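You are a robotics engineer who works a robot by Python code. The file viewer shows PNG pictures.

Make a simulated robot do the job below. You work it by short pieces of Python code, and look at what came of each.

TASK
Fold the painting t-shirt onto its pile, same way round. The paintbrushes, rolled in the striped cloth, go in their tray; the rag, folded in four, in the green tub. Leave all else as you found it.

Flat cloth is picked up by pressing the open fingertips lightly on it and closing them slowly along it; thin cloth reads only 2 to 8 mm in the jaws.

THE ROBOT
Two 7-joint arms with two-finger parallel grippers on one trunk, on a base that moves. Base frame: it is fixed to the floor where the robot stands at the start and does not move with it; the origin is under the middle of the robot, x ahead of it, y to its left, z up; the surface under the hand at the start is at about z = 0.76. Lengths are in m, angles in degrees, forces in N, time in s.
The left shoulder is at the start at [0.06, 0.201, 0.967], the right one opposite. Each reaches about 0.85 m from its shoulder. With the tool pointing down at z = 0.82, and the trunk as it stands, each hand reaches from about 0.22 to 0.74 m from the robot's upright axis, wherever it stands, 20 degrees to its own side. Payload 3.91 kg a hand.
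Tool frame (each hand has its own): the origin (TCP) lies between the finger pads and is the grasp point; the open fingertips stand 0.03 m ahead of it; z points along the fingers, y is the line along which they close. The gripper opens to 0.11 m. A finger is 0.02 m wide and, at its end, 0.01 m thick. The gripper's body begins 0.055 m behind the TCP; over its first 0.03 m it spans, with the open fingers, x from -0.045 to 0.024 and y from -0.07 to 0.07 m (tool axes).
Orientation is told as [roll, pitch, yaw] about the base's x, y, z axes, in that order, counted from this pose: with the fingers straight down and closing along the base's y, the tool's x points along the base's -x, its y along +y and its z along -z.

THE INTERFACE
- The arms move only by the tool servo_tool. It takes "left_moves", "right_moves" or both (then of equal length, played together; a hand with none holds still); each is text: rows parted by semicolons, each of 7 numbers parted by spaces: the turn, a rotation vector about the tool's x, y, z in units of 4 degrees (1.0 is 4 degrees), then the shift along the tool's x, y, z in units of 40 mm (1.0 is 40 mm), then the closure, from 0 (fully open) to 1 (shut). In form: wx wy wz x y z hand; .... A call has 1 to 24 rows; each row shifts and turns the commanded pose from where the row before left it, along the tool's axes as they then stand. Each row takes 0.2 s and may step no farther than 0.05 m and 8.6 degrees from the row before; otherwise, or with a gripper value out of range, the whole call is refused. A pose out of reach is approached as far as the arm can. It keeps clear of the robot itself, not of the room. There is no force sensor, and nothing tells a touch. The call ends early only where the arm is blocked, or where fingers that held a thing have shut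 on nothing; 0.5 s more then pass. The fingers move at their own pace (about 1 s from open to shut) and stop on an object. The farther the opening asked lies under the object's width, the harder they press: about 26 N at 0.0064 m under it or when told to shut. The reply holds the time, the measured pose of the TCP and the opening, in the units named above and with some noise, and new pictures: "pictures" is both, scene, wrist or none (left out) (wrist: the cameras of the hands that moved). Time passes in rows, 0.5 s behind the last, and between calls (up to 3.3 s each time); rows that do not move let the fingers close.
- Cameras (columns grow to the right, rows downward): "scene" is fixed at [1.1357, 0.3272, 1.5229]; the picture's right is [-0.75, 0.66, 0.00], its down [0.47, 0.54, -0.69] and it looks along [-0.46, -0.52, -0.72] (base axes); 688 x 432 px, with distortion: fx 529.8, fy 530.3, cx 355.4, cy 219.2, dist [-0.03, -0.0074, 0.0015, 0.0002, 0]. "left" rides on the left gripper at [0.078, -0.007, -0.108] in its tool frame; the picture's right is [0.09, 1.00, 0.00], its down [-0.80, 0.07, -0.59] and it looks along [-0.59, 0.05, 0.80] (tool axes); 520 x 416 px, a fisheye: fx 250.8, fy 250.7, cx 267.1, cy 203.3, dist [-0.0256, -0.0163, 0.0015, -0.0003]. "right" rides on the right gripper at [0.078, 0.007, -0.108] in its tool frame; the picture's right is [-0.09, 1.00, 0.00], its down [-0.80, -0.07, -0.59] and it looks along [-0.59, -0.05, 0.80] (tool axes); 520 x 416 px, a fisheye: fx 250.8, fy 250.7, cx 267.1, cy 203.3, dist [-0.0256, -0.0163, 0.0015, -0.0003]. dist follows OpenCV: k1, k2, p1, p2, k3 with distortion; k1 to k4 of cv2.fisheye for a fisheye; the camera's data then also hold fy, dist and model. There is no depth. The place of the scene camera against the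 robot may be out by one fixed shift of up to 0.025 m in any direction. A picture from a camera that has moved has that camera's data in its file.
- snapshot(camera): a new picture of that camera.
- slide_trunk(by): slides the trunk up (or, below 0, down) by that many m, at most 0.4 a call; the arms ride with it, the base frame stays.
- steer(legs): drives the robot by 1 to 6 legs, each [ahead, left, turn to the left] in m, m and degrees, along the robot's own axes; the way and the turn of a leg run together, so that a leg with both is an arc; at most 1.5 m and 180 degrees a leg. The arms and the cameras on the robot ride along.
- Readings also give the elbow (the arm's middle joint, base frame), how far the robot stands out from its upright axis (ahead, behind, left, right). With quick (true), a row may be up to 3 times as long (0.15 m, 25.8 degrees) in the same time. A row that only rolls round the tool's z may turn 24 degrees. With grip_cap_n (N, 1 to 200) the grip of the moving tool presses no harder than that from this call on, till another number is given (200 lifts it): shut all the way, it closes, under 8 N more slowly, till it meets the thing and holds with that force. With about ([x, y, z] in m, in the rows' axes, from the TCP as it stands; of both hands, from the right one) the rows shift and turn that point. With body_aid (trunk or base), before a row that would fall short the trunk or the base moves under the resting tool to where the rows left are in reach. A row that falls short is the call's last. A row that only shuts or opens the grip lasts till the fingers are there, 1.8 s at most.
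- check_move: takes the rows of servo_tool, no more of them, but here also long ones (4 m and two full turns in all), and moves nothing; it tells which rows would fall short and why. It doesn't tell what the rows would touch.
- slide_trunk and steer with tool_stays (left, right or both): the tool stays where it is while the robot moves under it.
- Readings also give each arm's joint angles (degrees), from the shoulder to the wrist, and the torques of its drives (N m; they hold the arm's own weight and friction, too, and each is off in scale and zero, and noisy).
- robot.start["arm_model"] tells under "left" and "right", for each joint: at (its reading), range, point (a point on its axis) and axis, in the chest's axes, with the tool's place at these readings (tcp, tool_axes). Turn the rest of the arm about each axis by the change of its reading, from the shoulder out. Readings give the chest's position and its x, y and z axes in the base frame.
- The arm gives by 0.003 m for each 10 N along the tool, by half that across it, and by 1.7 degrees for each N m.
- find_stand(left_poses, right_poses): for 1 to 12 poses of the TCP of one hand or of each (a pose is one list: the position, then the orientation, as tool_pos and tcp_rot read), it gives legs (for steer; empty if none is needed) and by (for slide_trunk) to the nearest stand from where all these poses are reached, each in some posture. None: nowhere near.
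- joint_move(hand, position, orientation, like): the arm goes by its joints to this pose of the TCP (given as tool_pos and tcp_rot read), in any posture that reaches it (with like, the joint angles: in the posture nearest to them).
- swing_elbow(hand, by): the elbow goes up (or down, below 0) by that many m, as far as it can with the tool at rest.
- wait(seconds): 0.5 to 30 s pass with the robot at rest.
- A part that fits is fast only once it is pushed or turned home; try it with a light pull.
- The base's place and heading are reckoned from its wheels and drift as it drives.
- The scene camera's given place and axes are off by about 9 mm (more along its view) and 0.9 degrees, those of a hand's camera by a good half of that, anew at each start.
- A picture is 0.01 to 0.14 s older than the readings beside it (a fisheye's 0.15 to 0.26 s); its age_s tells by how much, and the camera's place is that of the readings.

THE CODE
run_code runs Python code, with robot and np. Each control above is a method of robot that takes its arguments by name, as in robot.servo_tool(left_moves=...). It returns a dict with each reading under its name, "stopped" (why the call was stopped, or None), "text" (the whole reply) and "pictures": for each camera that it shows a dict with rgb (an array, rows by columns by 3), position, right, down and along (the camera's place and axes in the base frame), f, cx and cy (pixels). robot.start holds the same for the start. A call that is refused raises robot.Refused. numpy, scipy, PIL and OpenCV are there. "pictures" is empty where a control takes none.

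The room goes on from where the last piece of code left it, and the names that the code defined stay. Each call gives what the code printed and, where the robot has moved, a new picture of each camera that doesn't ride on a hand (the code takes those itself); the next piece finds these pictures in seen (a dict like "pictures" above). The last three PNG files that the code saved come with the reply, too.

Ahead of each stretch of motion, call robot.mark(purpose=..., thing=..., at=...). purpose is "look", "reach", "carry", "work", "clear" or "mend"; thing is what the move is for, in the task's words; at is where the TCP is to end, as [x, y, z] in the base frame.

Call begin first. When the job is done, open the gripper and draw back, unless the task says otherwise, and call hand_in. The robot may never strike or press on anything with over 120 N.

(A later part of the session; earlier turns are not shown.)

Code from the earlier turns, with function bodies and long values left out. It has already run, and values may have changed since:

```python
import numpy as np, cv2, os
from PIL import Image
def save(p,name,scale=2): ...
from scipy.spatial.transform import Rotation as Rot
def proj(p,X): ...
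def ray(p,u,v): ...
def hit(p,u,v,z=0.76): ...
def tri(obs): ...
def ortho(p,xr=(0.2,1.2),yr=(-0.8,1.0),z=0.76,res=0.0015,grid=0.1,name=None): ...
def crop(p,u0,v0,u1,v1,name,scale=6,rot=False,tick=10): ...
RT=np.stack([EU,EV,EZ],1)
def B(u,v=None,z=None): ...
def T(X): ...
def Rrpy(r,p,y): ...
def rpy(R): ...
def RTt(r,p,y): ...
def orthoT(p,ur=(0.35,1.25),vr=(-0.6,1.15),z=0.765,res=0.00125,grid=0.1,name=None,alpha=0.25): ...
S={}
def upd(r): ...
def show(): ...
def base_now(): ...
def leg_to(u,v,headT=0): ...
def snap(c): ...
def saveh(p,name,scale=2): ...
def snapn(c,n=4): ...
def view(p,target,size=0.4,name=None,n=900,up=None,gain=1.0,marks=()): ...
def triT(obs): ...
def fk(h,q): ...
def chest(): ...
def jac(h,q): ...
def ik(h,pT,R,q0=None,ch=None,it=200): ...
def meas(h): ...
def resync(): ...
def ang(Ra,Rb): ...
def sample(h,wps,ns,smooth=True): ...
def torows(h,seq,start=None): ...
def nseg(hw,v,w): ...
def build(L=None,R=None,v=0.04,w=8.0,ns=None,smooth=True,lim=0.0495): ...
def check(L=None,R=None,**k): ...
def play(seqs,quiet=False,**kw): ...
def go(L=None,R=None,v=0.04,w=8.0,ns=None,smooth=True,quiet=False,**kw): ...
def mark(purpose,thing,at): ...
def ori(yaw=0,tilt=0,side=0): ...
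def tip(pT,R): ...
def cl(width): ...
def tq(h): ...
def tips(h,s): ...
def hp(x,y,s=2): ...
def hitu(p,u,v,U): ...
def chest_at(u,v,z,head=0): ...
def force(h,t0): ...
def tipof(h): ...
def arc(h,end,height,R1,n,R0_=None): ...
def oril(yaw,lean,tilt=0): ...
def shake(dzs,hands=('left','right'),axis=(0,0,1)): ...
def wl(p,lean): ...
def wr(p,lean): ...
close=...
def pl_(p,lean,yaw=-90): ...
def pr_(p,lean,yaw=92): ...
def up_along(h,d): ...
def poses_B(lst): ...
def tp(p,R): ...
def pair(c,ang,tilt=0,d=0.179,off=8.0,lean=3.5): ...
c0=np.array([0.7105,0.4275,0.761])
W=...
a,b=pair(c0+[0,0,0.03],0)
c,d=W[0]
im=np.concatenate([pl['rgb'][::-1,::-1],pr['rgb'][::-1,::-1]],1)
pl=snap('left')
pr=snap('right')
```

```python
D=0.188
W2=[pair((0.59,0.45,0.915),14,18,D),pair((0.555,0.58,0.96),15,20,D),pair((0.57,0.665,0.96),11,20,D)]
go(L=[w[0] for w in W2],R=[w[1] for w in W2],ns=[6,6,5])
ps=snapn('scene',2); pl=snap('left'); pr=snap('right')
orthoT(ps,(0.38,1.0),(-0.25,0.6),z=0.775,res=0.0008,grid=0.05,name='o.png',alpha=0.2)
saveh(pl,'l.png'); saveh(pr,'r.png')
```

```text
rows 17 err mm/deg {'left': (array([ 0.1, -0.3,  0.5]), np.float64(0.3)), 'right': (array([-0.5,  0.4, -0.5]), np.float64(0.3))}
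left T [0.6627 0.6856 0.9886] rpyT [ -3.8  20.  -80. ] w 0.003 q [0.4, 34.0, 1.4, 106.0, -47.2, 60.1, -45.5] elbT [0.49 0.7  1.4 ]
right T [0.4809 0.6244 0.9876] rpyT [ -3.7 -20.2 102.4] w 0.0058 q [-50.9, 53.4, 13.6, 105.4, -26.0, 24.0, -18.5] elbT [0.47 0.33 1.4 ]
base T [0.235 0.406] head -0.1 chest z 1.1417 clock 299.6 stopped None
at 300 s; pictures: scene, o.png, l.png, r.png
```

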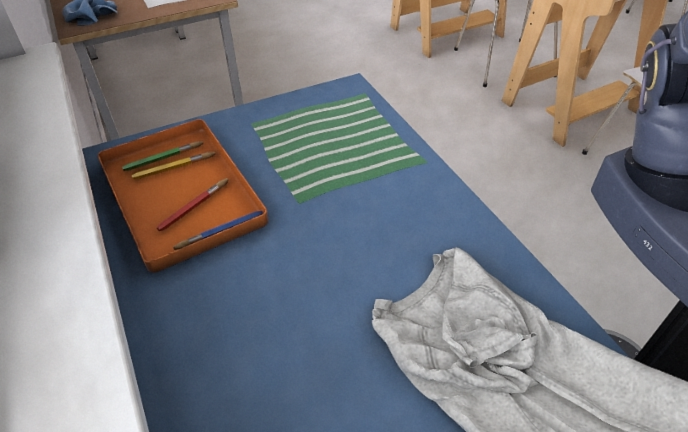

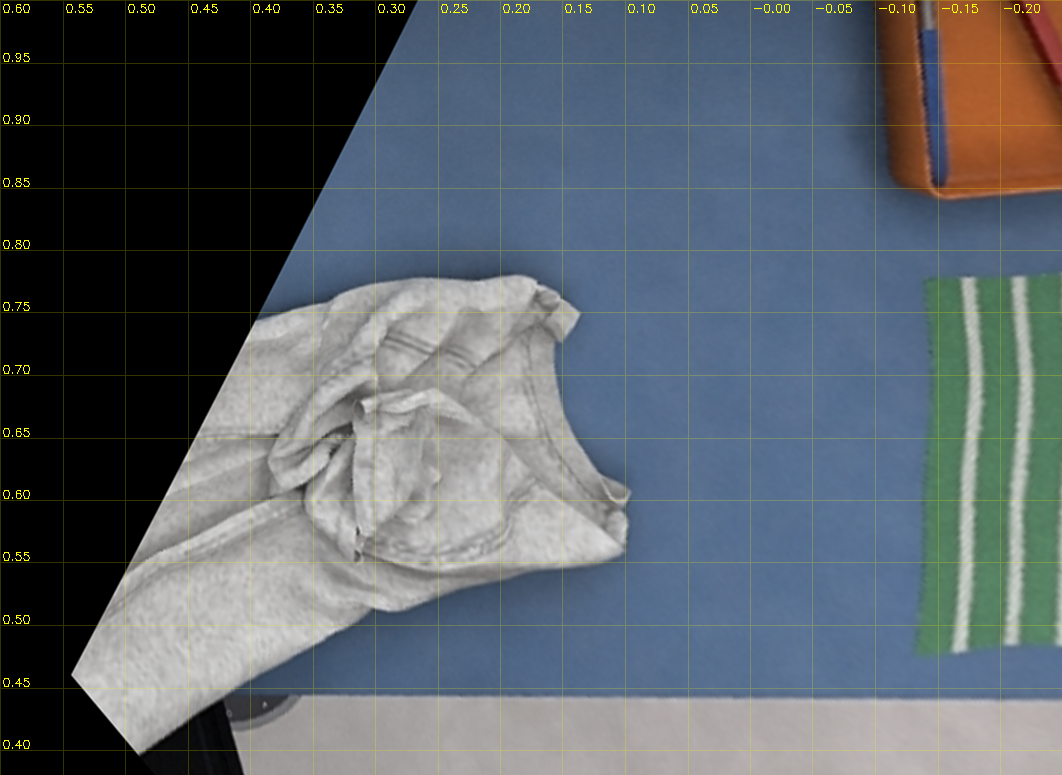

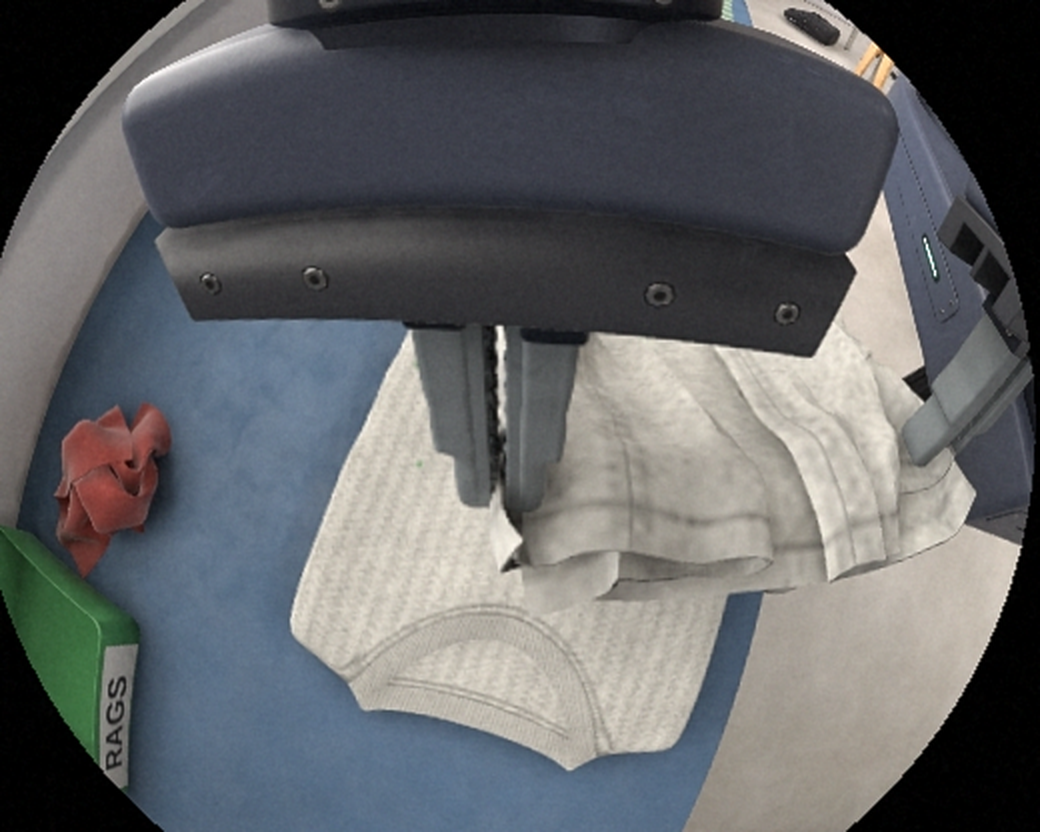

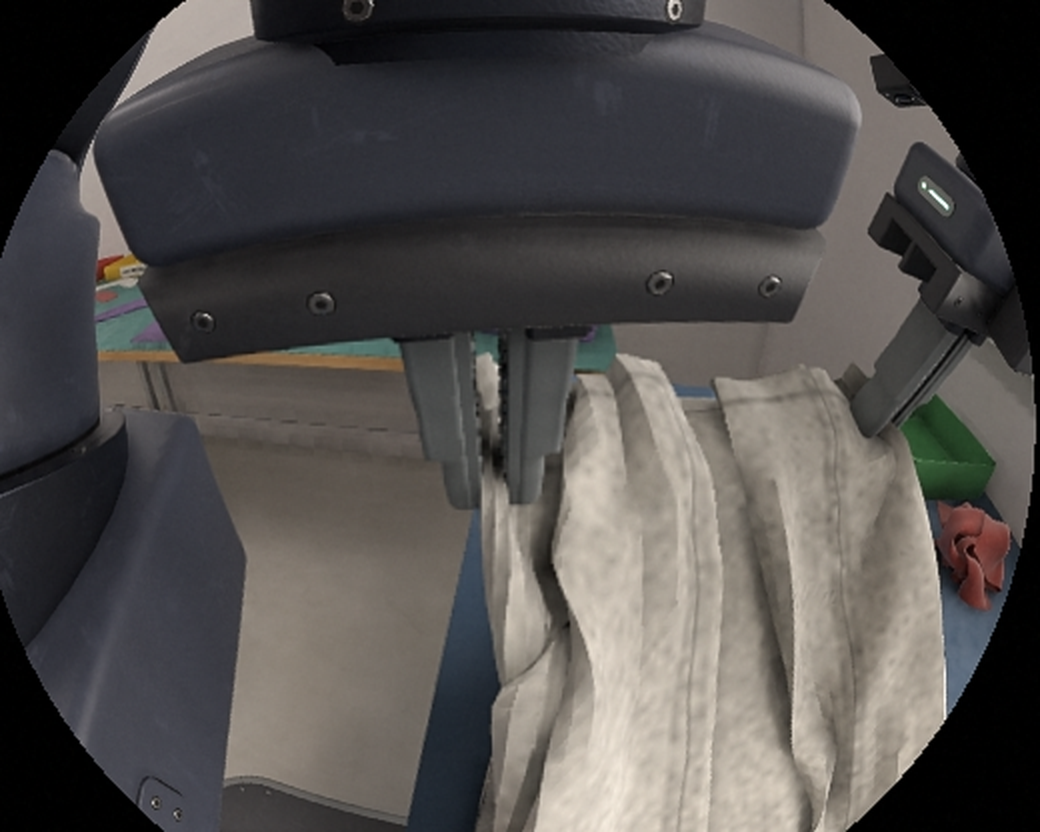

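```python
PILEV=pl
orthoT(pl,(0.42,0.90),(0.45,0.92),z=0.802,res=0.0005,grid=0.05,name='a.png',alpha=0.2)
orthoT(pl,(0.80,1.17),(0.55,1.10),z=0.775,res=0.0005,grid=0.05,name='b.png',alpha=0.2)
q=view(pr,(0.2,1.6,0.8),0.7,'c.png',up=(0,0,1))
```

```text
at 300 s; pictures: a.png, b.png, c.png
```

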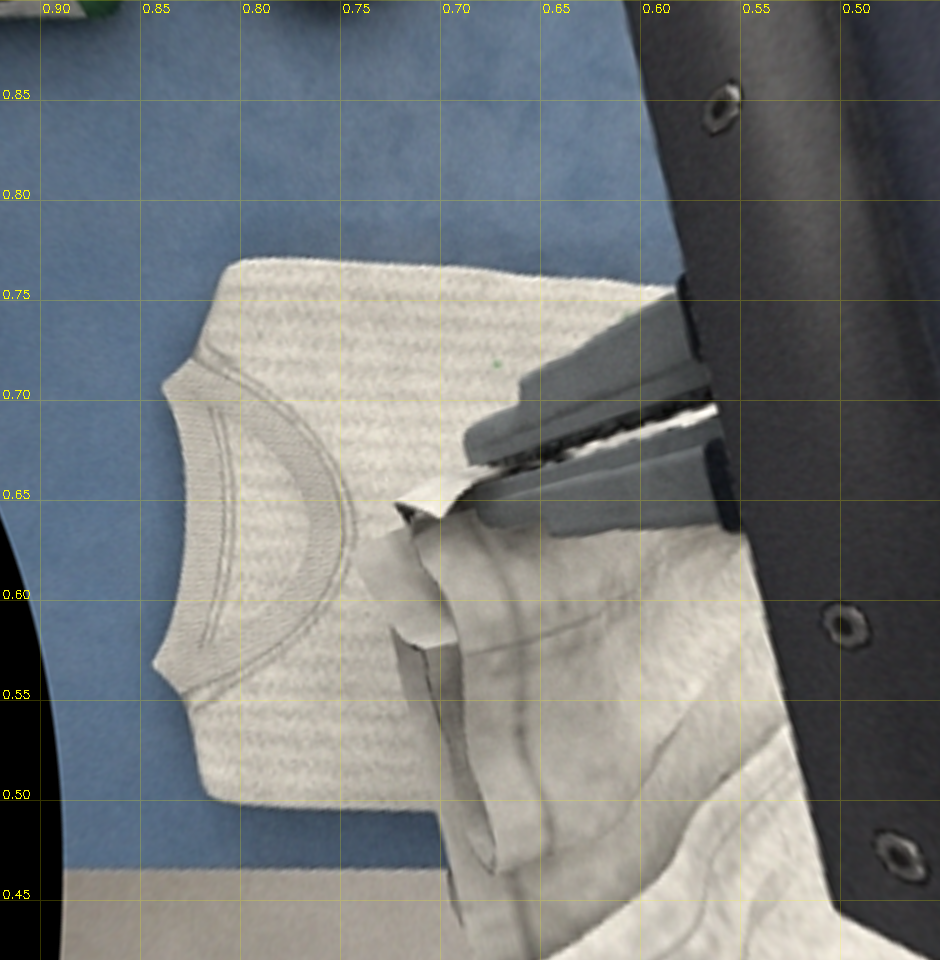

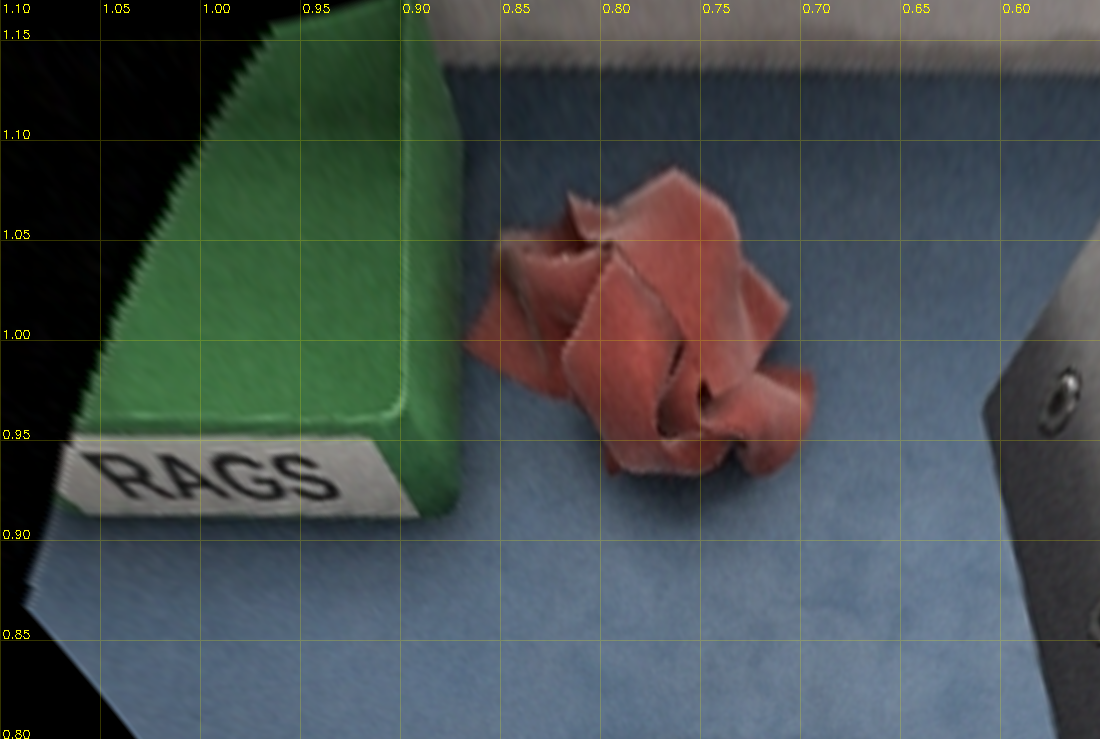

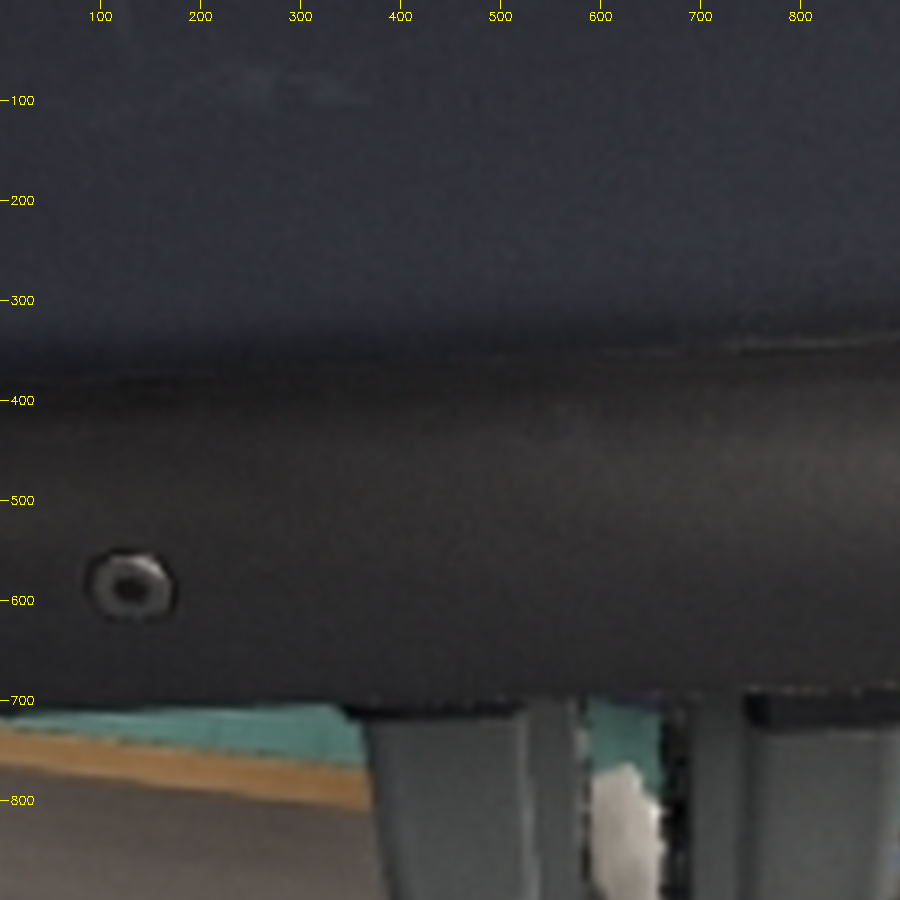

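```python
W3=[pair((0.618,0.725,0.895),0,13,D),pair((0.633,0.745,0.820),-5.5,3,D)]
r=check(L=[w[0] for w in W3],R=[w[1] for w in W3])
if 'every row' in r['text']:
    go(L=[w[0] for w in W3],R=[w[1] for w in W3],ns=[6,5])
    ps=snapn('scene',2); pl=snap('left'); pr=snap('right')
    orthoT(ps,(0.38,1.0),(-0.05,0.6),z=0.775,res=0.0008,grid=0.05,name='o.png',alpha=0.2)
    saveh(pl,'l.png'); saveh(pr,'r.png')
```

```text
rows [3, 3] | every row is in reach
rows 11 err mm/deg {'left': (array([0. , 0.4, 0.1]), np.float64(0.3)), 'right': (array([-0.6,  0.4, -0.3]), np.float64(0.3))}
left T [0.7286 0.7478 0.85  ] rpyT [ -3.2   2.9 -95.6] w 0.003 q [23.6, 52.8, 7.5, 88.4, -45.0, 43.1, -79.7] elbT [0.54 0.78 1.3 ]
right T [0.5365 0.7399 0.8496] rpyT [-3.5 -2.8 84.9] w 0.0058 q [-61.7, 90.7, 4.8, 55.0, -21.4, 50.2, -7.1] elbT [0.46 0.49 1.24]
base T [0.235 0.406] head -0.1 chest z 1.1417 clock 302.3 stopped None
at 302 s; pictures: scene, o.png, l.png, r.png
```

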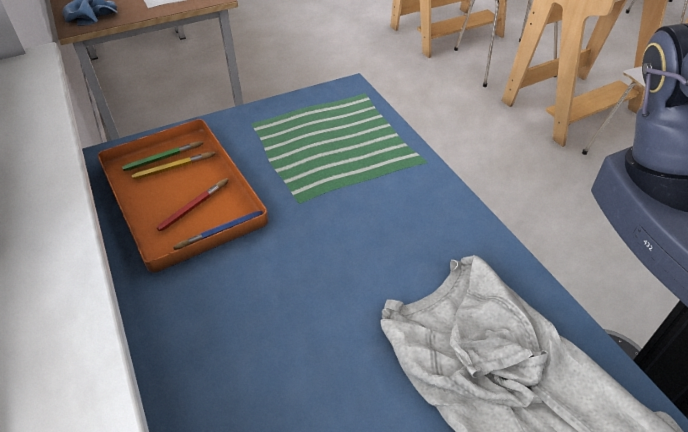

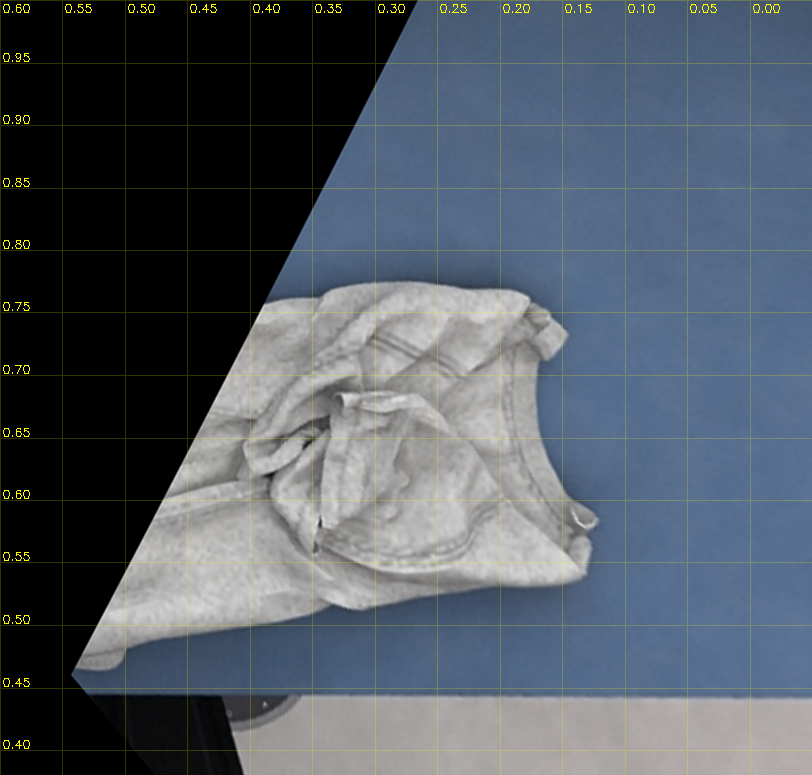

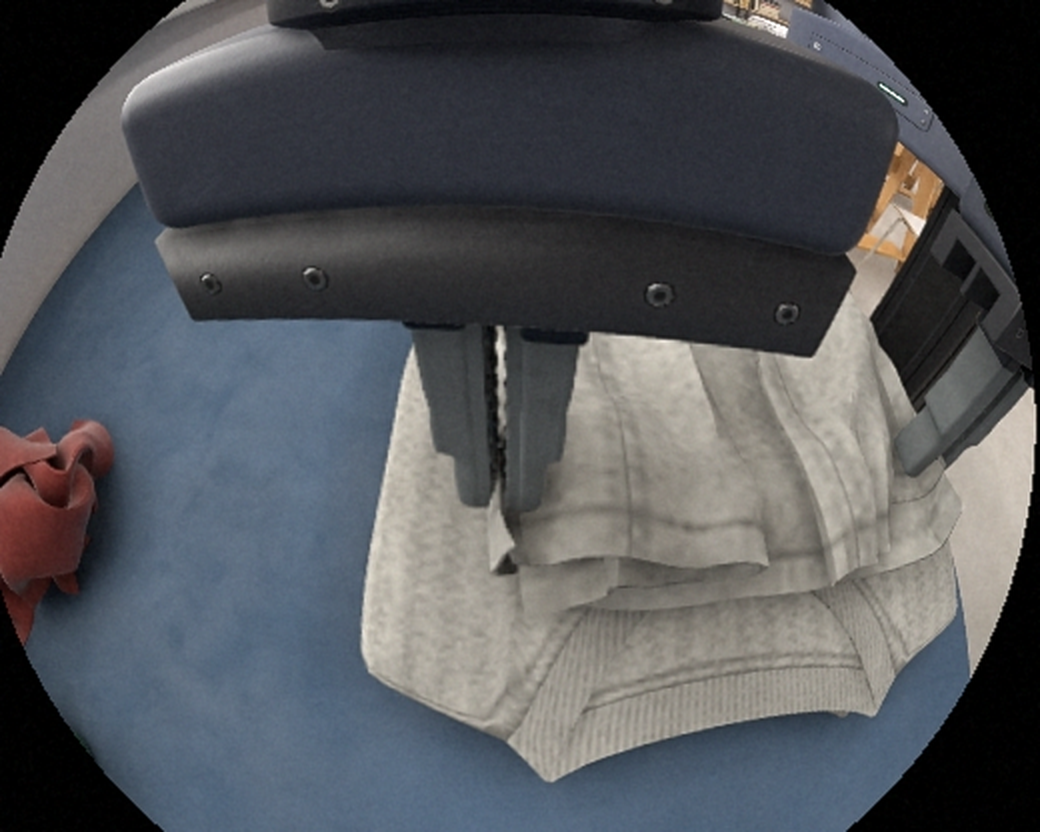

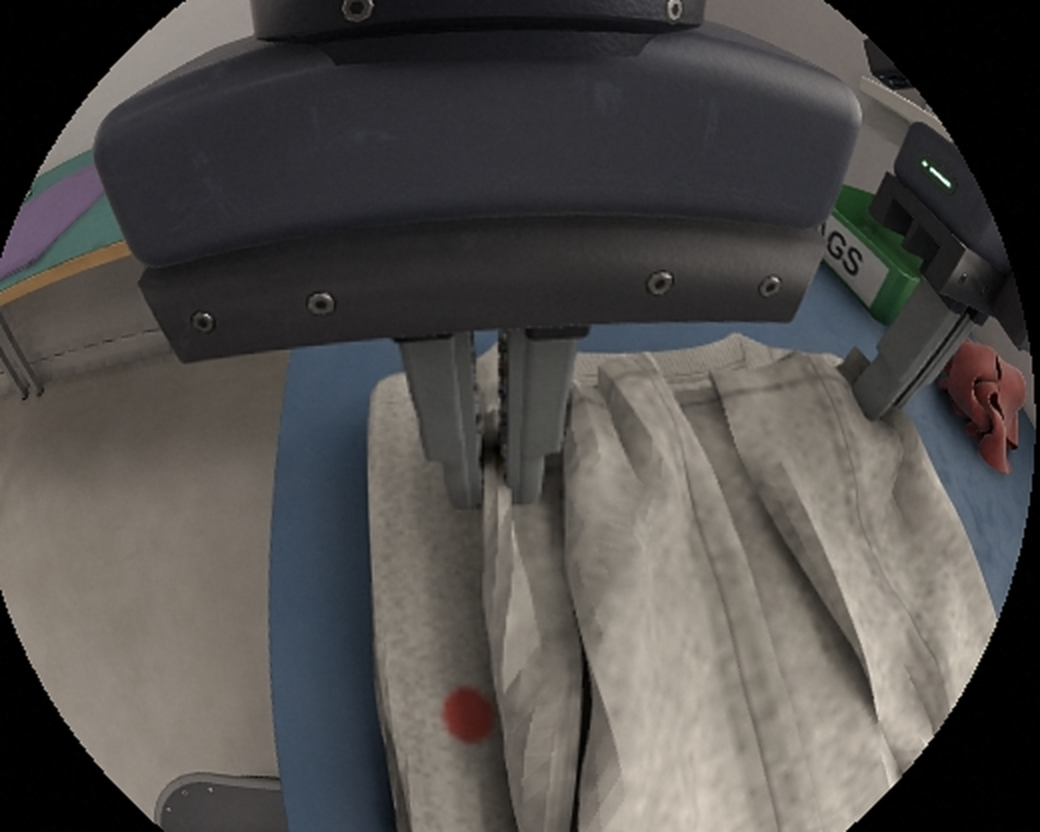

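```python
a,b=pair((0.633,0.745,0.812),-5.5,0,D); a2,b2=pair((0.633,0.745,0.86),-5.5,0,D)
L1=[a2+(cl(0.028),),tp((0.745,0.48,0.915),ori(-45))+(cl(0.035),),tp((0.752,0.205,0.855),ori(0))+(cl(0.042),)]
R1=[b2+(cl(0.028),),tp((0.555,0.44,0.915),ori(42))+(cl(0.035),),tp((0.562,0.165,0.855),ori(0))+(cl(0.042),)]
r=check(L=[a]+L1,R=[b]+R1)
if 'every row' in r['text']:
    go(L=[a,(None,None,cl(0.028))],R=[b,(None,None,cl(0.028))],ns=[1,1],quiet=True)
    mark('clear','painting t-shirt',a2[0])
    go(L=L1[:1],R=R1[:1],ns=[3],quiet=True)
    HEMV=snap('left')
    mark('reach','painting t-shirt',L1[-1][0])
    go(L=L1[1:],R=R1[1:],ns=[8,8])
    ps=snapn('scene',2); pl=snapn('left',2); pr=snapn('right',2)
    orthoT(HEMV,(0.42,0.90),(0.45,0.92),z=0.81,res=0.0006,grid=0.05,name='c.png',alpha=0.2)
    orthoT(pl,(0.48,0.85),(0.05,0.50),z=0.77,res=0.0005,grid=0.05,name='a.png',alpha=0.2)
    orthoT(pr,(0.43,0.80),(0.05,0.50),z=0.77,res=0.0005,grid=0.05,name='b.png',alpha=0.2)
```

```text
rows [1, 2, 9, 8] | every row is in reach
rows 16 err mm/deg {'left': (array([-0. ,  0.1,  0. ]), np.float64(0.1)), 'right': (array([ 0.3,  0.5, -0.3]), np.float64(0.3))}
left T [0.752  0.2051 0.885 ] rpyT [ 0.  -0.1  0.1] w 0.0419 q [-39.6, 87.6, -3.0, 42.2, -14.0, 63.6, 46.8] elbT [0.56 0.41 1.23]
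right T [0.5623 0.1655 0.8847] rpyT [0.3 0.1 0.1] w 0.0408 q [-11.6, 40.4, -26.7, 131.0, -17.3, 9.0, 8.1] elbT [0.51 0.16 1.4 ]
base T [0.235 0.406] head -0.1 chest z 1.1419 clock 309.6 stopped None
at 310 s; pictures: scene, c.png, a.png, b.png
```

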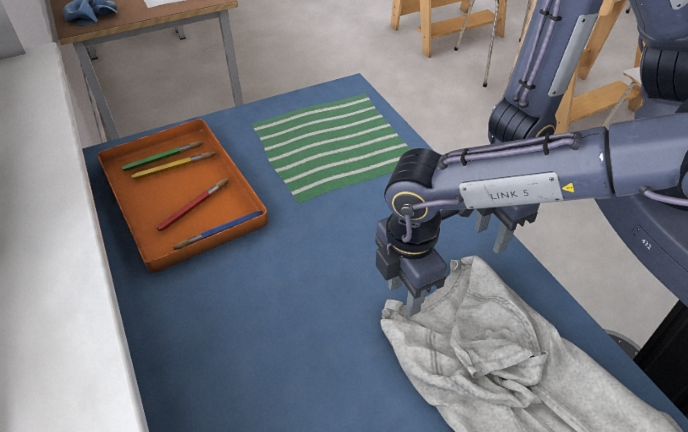

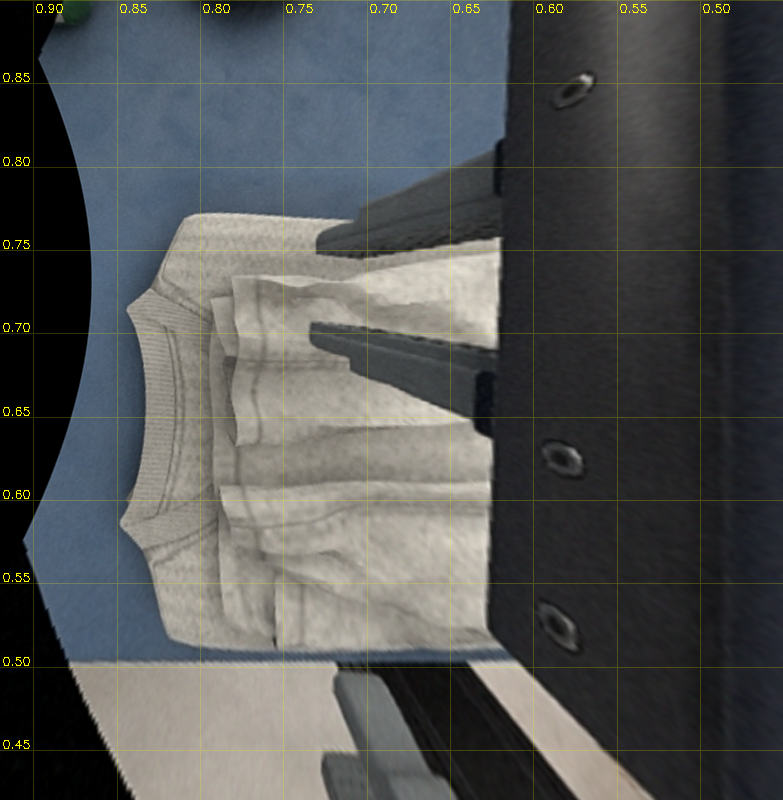

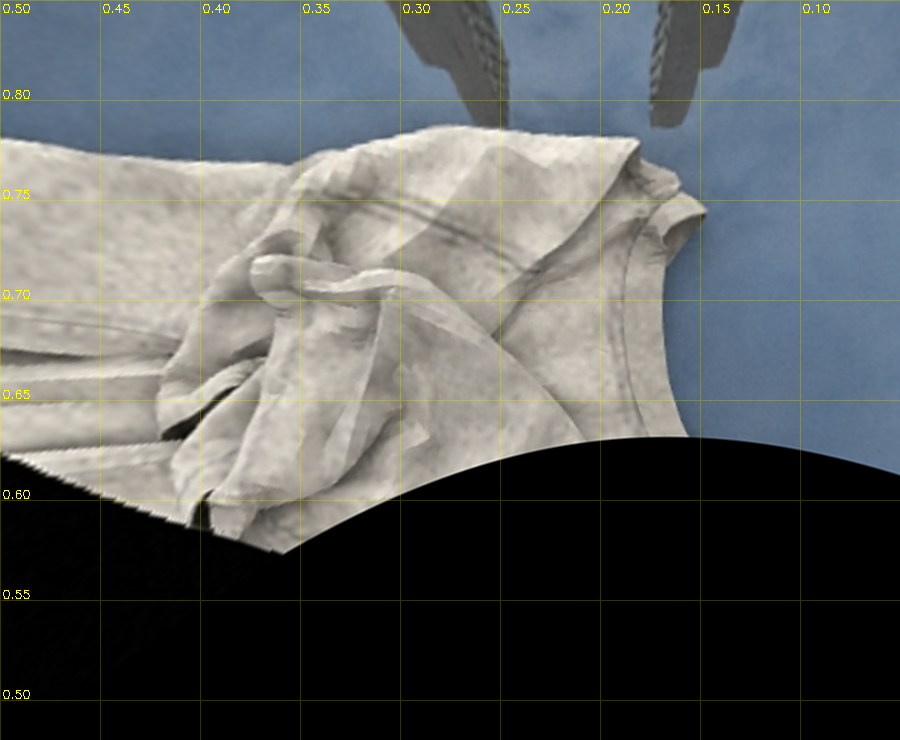

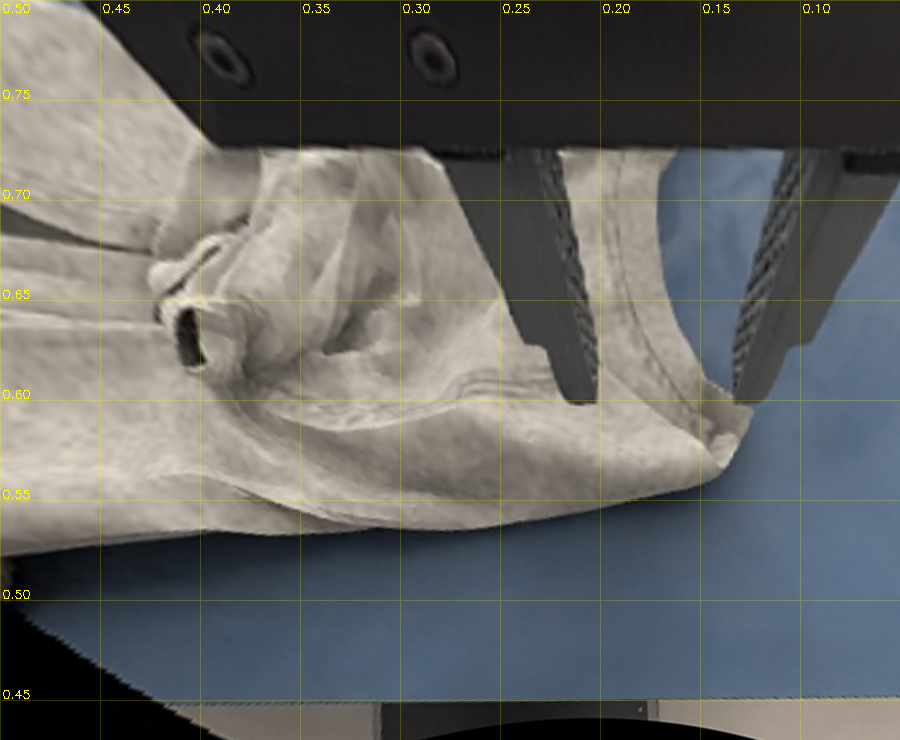

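```python
Rs=ori(0,0,2.5)
gL=np.array([0.759,0.180,0.761]); gR=np.array([0.571,0.154,0.761])
Lw=[tp(gL+[0,0,0.04],Rs)+(cl(0.058),),tp(gL,Rs)+(cl(0.058),)]
Rw=[tp(gR+[0,0,0.04],Rs)+(cl(0.052),),tp(gR,Rs)+(cl(0.052),)]
r=check(L=Lw,R=Rw)
if 'every row' in r['text']:
    go(L=Lw,R=Rw,ns=[3,4])
    pl=snap('left'); pr=snap('right')
    saveh(pl,'l.png'); saveh(pr,'r.png')
```

```text
rows [2, 1] | every row is in reach
rows 7 err mm/deg {'left': (array([-0.5, -0.2,  2. ]), np.float64(0.2)), 'right': (array([-0.2,  0.8,  2.2]), np.float64(0.3))}
left T [0.7585 0.1785 0.793 ] rpyT [ 2.6 -0.2  0. ] w 0.0579 q [-38.3, 115.4, -3.9, 1.2, -14.3, 78.2, 44.2] elbT [0.54 0.38 1.07]
right T [0.5708 0.1535 0.7932] rpyT [ 2.5 -0.3  0.1] w 0.0518 q [1.8, 57.4, -21.5, 122.8, -18.1, -3.0, 5.0] elbT [0.58 0.13 1.31]
base T [0.235 0.406] head -0.1 chest z 1.1422 clock 311.5 stopped None
at 311 s; pictures: scene, l.png, r.png
```

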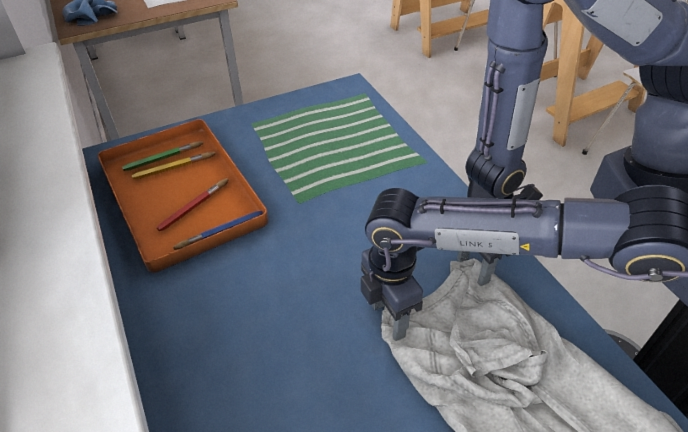

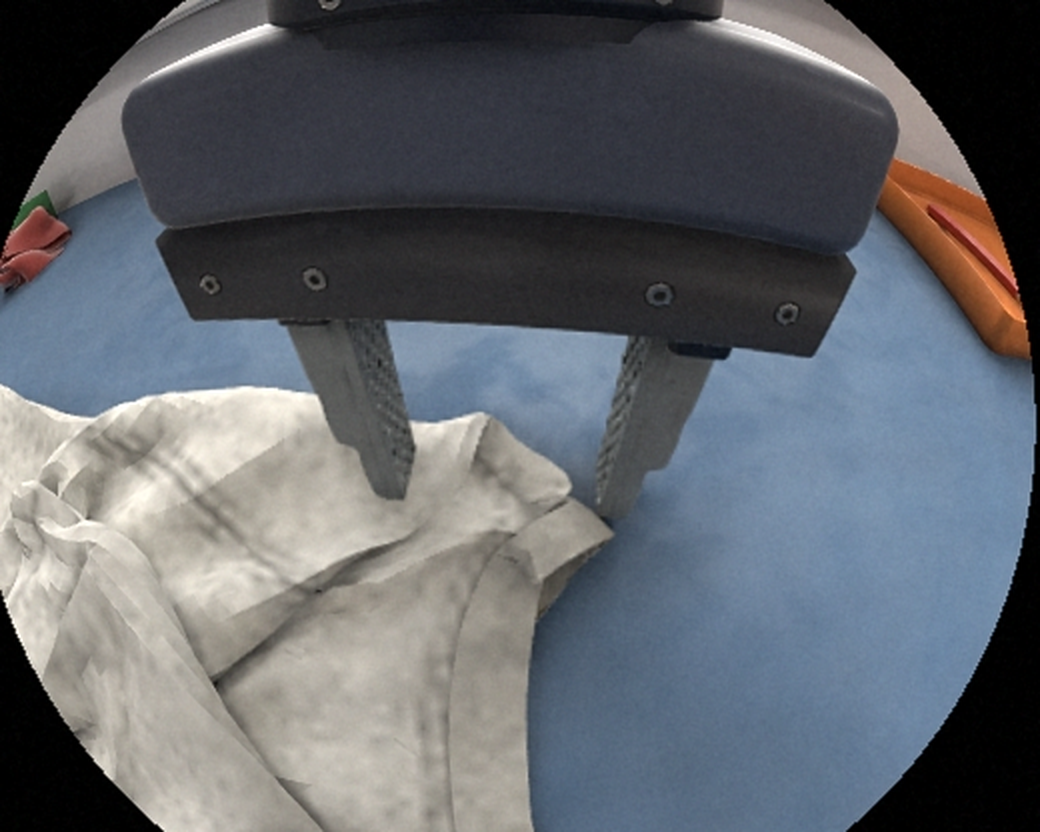

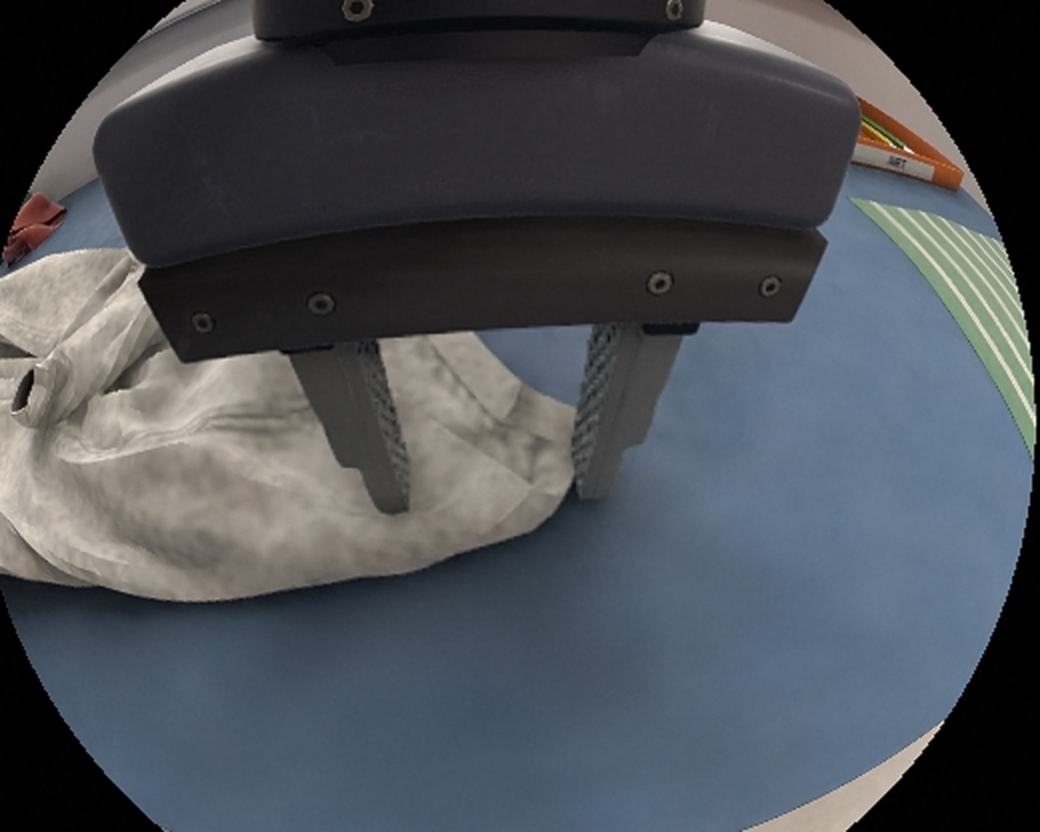

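```python
close(['left','right'],ws=(0.04,0.026,0.016))
R0v=ori(0,0,0)
Lw=[tp((0.757,0.20,0.81),R0v),tp((0.748,0.27,0.90),R0v)]
Rw=[tp((0.567,0.175,0.81),R0v),tp((0.555,0.255,0.905),R0v)]
if min(S['left_width'],S['right_width'])>0.002:
    r=check(L=Lw,R=Rw)
    if 'every row' in r['text']:
        mark('work','painting t-shirt',(0.73,0.77,0.86))
        go(L=Lw,R=Rw,ns=[3,4])
ps=snap('scene'); pl=snap('left'); pr=snap('right')
save(ps,'s.png'); saveh(pl,'l.png'); saveh(pr,'r.png')
```

```text
!!! STOPPED/OFF stopped in row 2 (right hand): the held thing left the tool; the commanded pose is now the measured one {'left': (array([-0.1,  1. ,  2.2]), np.float64(0.4)), 'right': (array([0.7, 1.3, 2.5]), np.float64(0.2))}
clock: 313.4
left_tool_pos: [0.7798, -0.012, 0.7935]
left_tcp_rot: [2.9, -0.1, -14.1]
left_width: 0.0387
left_joint angles: [-38.3, 115.3, -3.9, 1.1, -14.3, 78.6, 44.2]
left_joint torques: [-5.5, -19.09, 0.01, -6.26, 0.16, -0.31, -0.08]
left_elbow: [0.614, 0.237, 1.071]
right_tool_pos: [0.592, 0.009, 0.7938]
right_tcp_rot: [2.7, -0.1, -14.1]
right_width: 0.0382
right_joint angles: [2.0, 57.0, -21.2, 122.7, -18.2, -2.4, 4.9]
right_joint torques: [-4.59, -8.07, -0.39, 0.65, 0.09, 0.08, 0.1]
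right_elbow: [0.596, -0.014, 1.311]
left joints allow a turn about the tool's z of: [210.0, -120.0]
right joints allow a turn about the tool's z of: [280.0, -250.0]
trunk travel left (down, up): [-0.586, 0.
left T [0.7589 0.1797 0.7935] rpyT [ 2.9 -0.1  0.1] w 0.0387 q [-38.3, 115.3, -3.9, 1.1, -14.3, 78.6, 44.2] elbT [0.54 0.38 1.07]
right T [0.5717 0.1539 0.7938] rpyT [ 2.7 -0.1  0.1] w 0.0382 q [2.0, 57.0, -21.2, 122.7, -18.2, -2.4, 4.9] elbT [0.58 0.13 1.31]
base T [0.235 0.406] head -0.1 chest z 1.1417 clock 313.4 stopped stopped in row 2 (right hand): the held thing left the tool; the commanded pose is now the measured one
widths 0.0037 0.0037
rows [2, 4] | every row is in reach
rows 7 err mm/deg {'left': (array([-0.5,  1.2, -0.9]), np.float64(0.4)), 'right': (array([-0.2,  0.2, -1.3]), np.float64(0.2))}
left T [0.7475 0.2712 0.9291] rpyT [-0.3  0.1  0.2] w 0.0035 q [-36.6, 73.4, -3.6, 61.3, -14.8, 57.8, 44.6] elbT [0.56 0.46 1.3 ]
right T [0.5548 0.2552 0.9337] rpyT [ 0.  -0.1  0.2] w 0.0035 q [-36.2, 37.4, -29.6, 133.1, -7.8, 17.3, 18.7] elbT [0.46 0.23 1.44]
base T [0.235 0.406] head -0.1 chest z 1.1434 clock 317.5 stopped None
at 318 s; pictures: scene, s.png, l.png, r.png
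```

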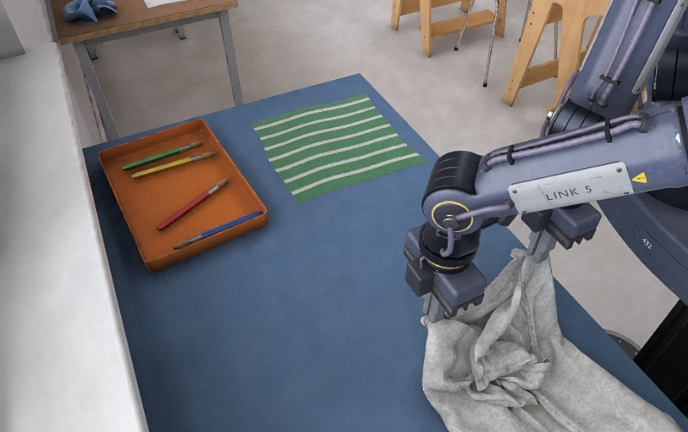

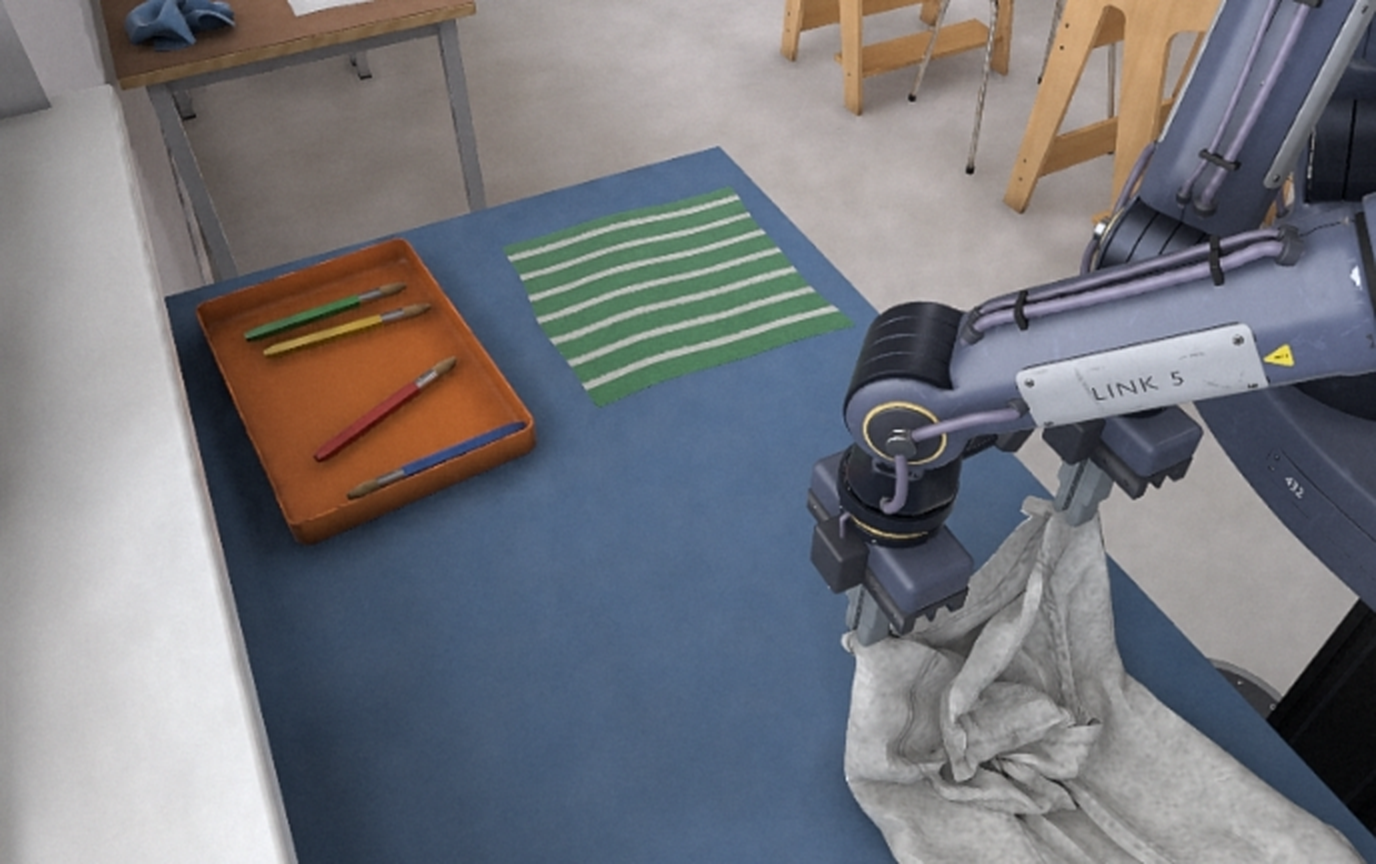

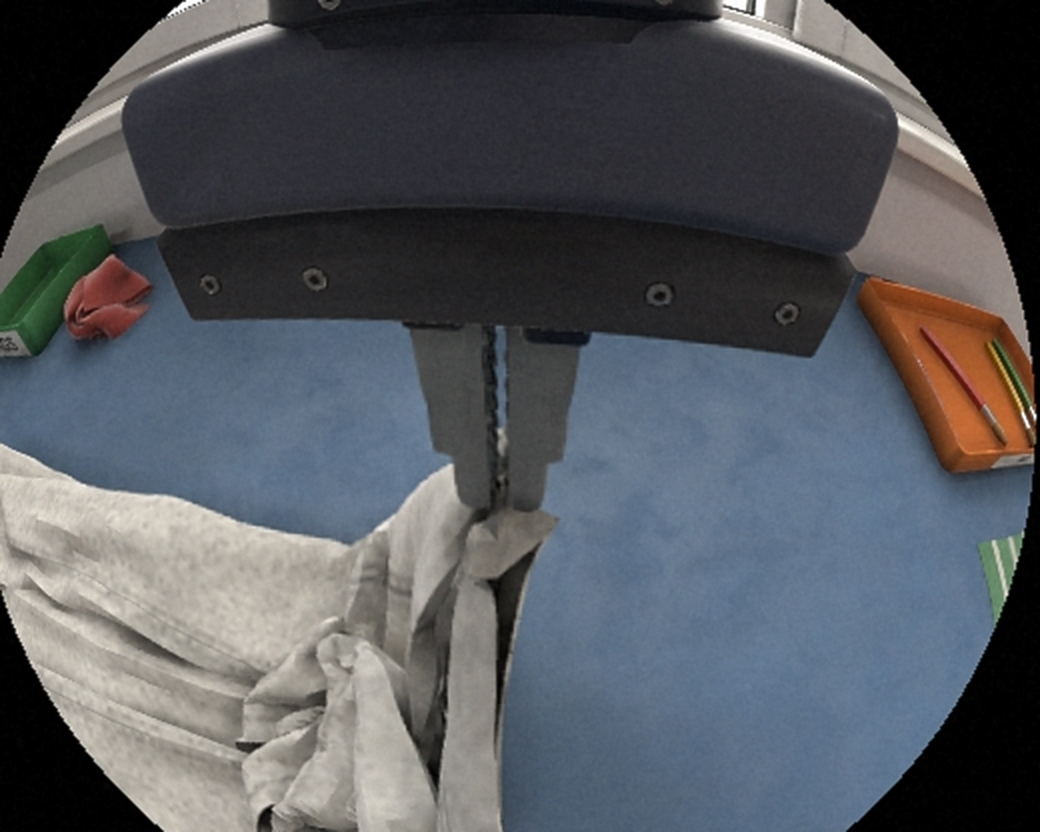

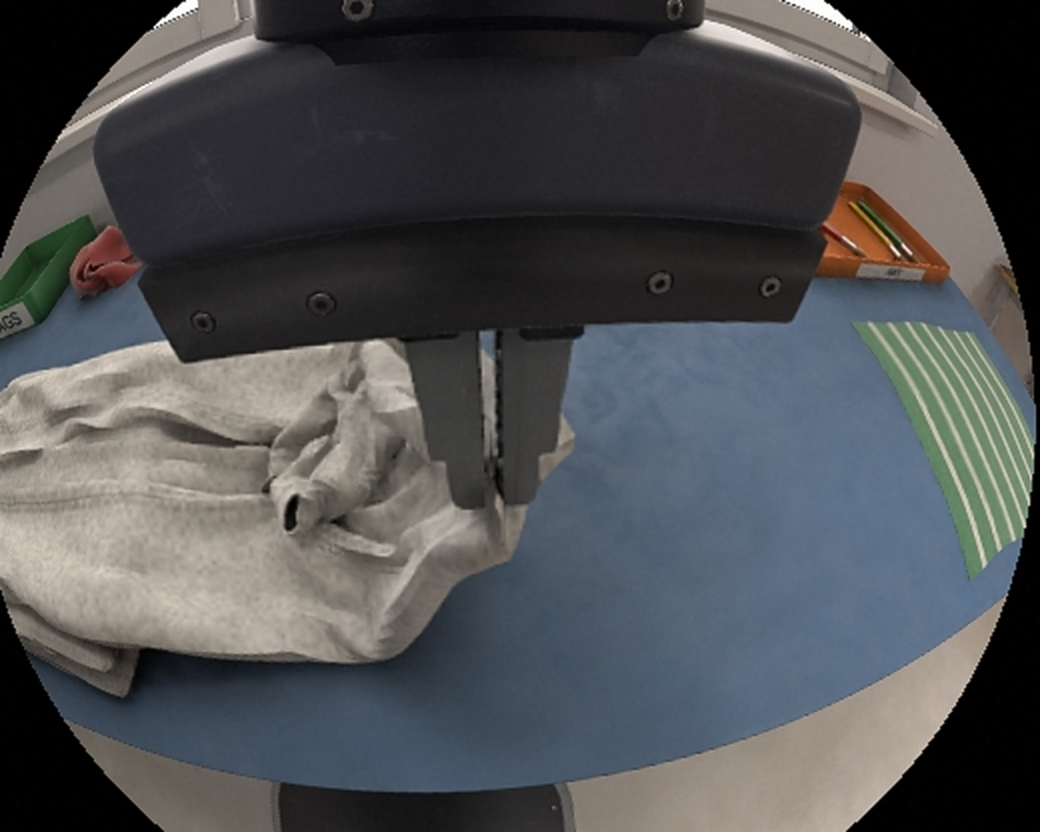

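```python
Lw=[tp((0.733,0.41,1.058),R0v)]; Rw=[tp((0.537,0.41,1.072),R0v)]
r=check(L=Lw,R=Rw)
if 'every row' in r['text']:
    go(L=Lw,R=Rw,ns=[7],quiet=True)
    upd(robot.steer(legs=[leg_to(0.232,0.571,0)])); resync(); show()
ps=snap('scene'); pl=snap('left'); pr=snap('right')
save(ps,'s.png'); saveh(pl,'l.png'); saveh(pr,'r.png')
```

```text
rows [6] | every row is in reach
left T [0.7287 0.5777 1.0861] rpyT [-0.4  0.1  0.2] w 0.0035 q [-31.3, 43.5, -4.8, 80.1, -15.3, 66.6, 35.0] elbT [0.49 0.74 1.42]
right T [0.532  0.5754 1.101 ] rpyT [-0.1 -0.2  0.3] w 0.0035 q [-69.6, 25.2, -28.2, 114.4, -4.0, 56.7, 44.7] elbT [0.34 0.39 1.48]
base T [0.234 0.57 ] head 0.3 chest z 1.1434 clock 322.4 stopped None
at 324 s; pictures: scene, s.png, l.png, r.png
```

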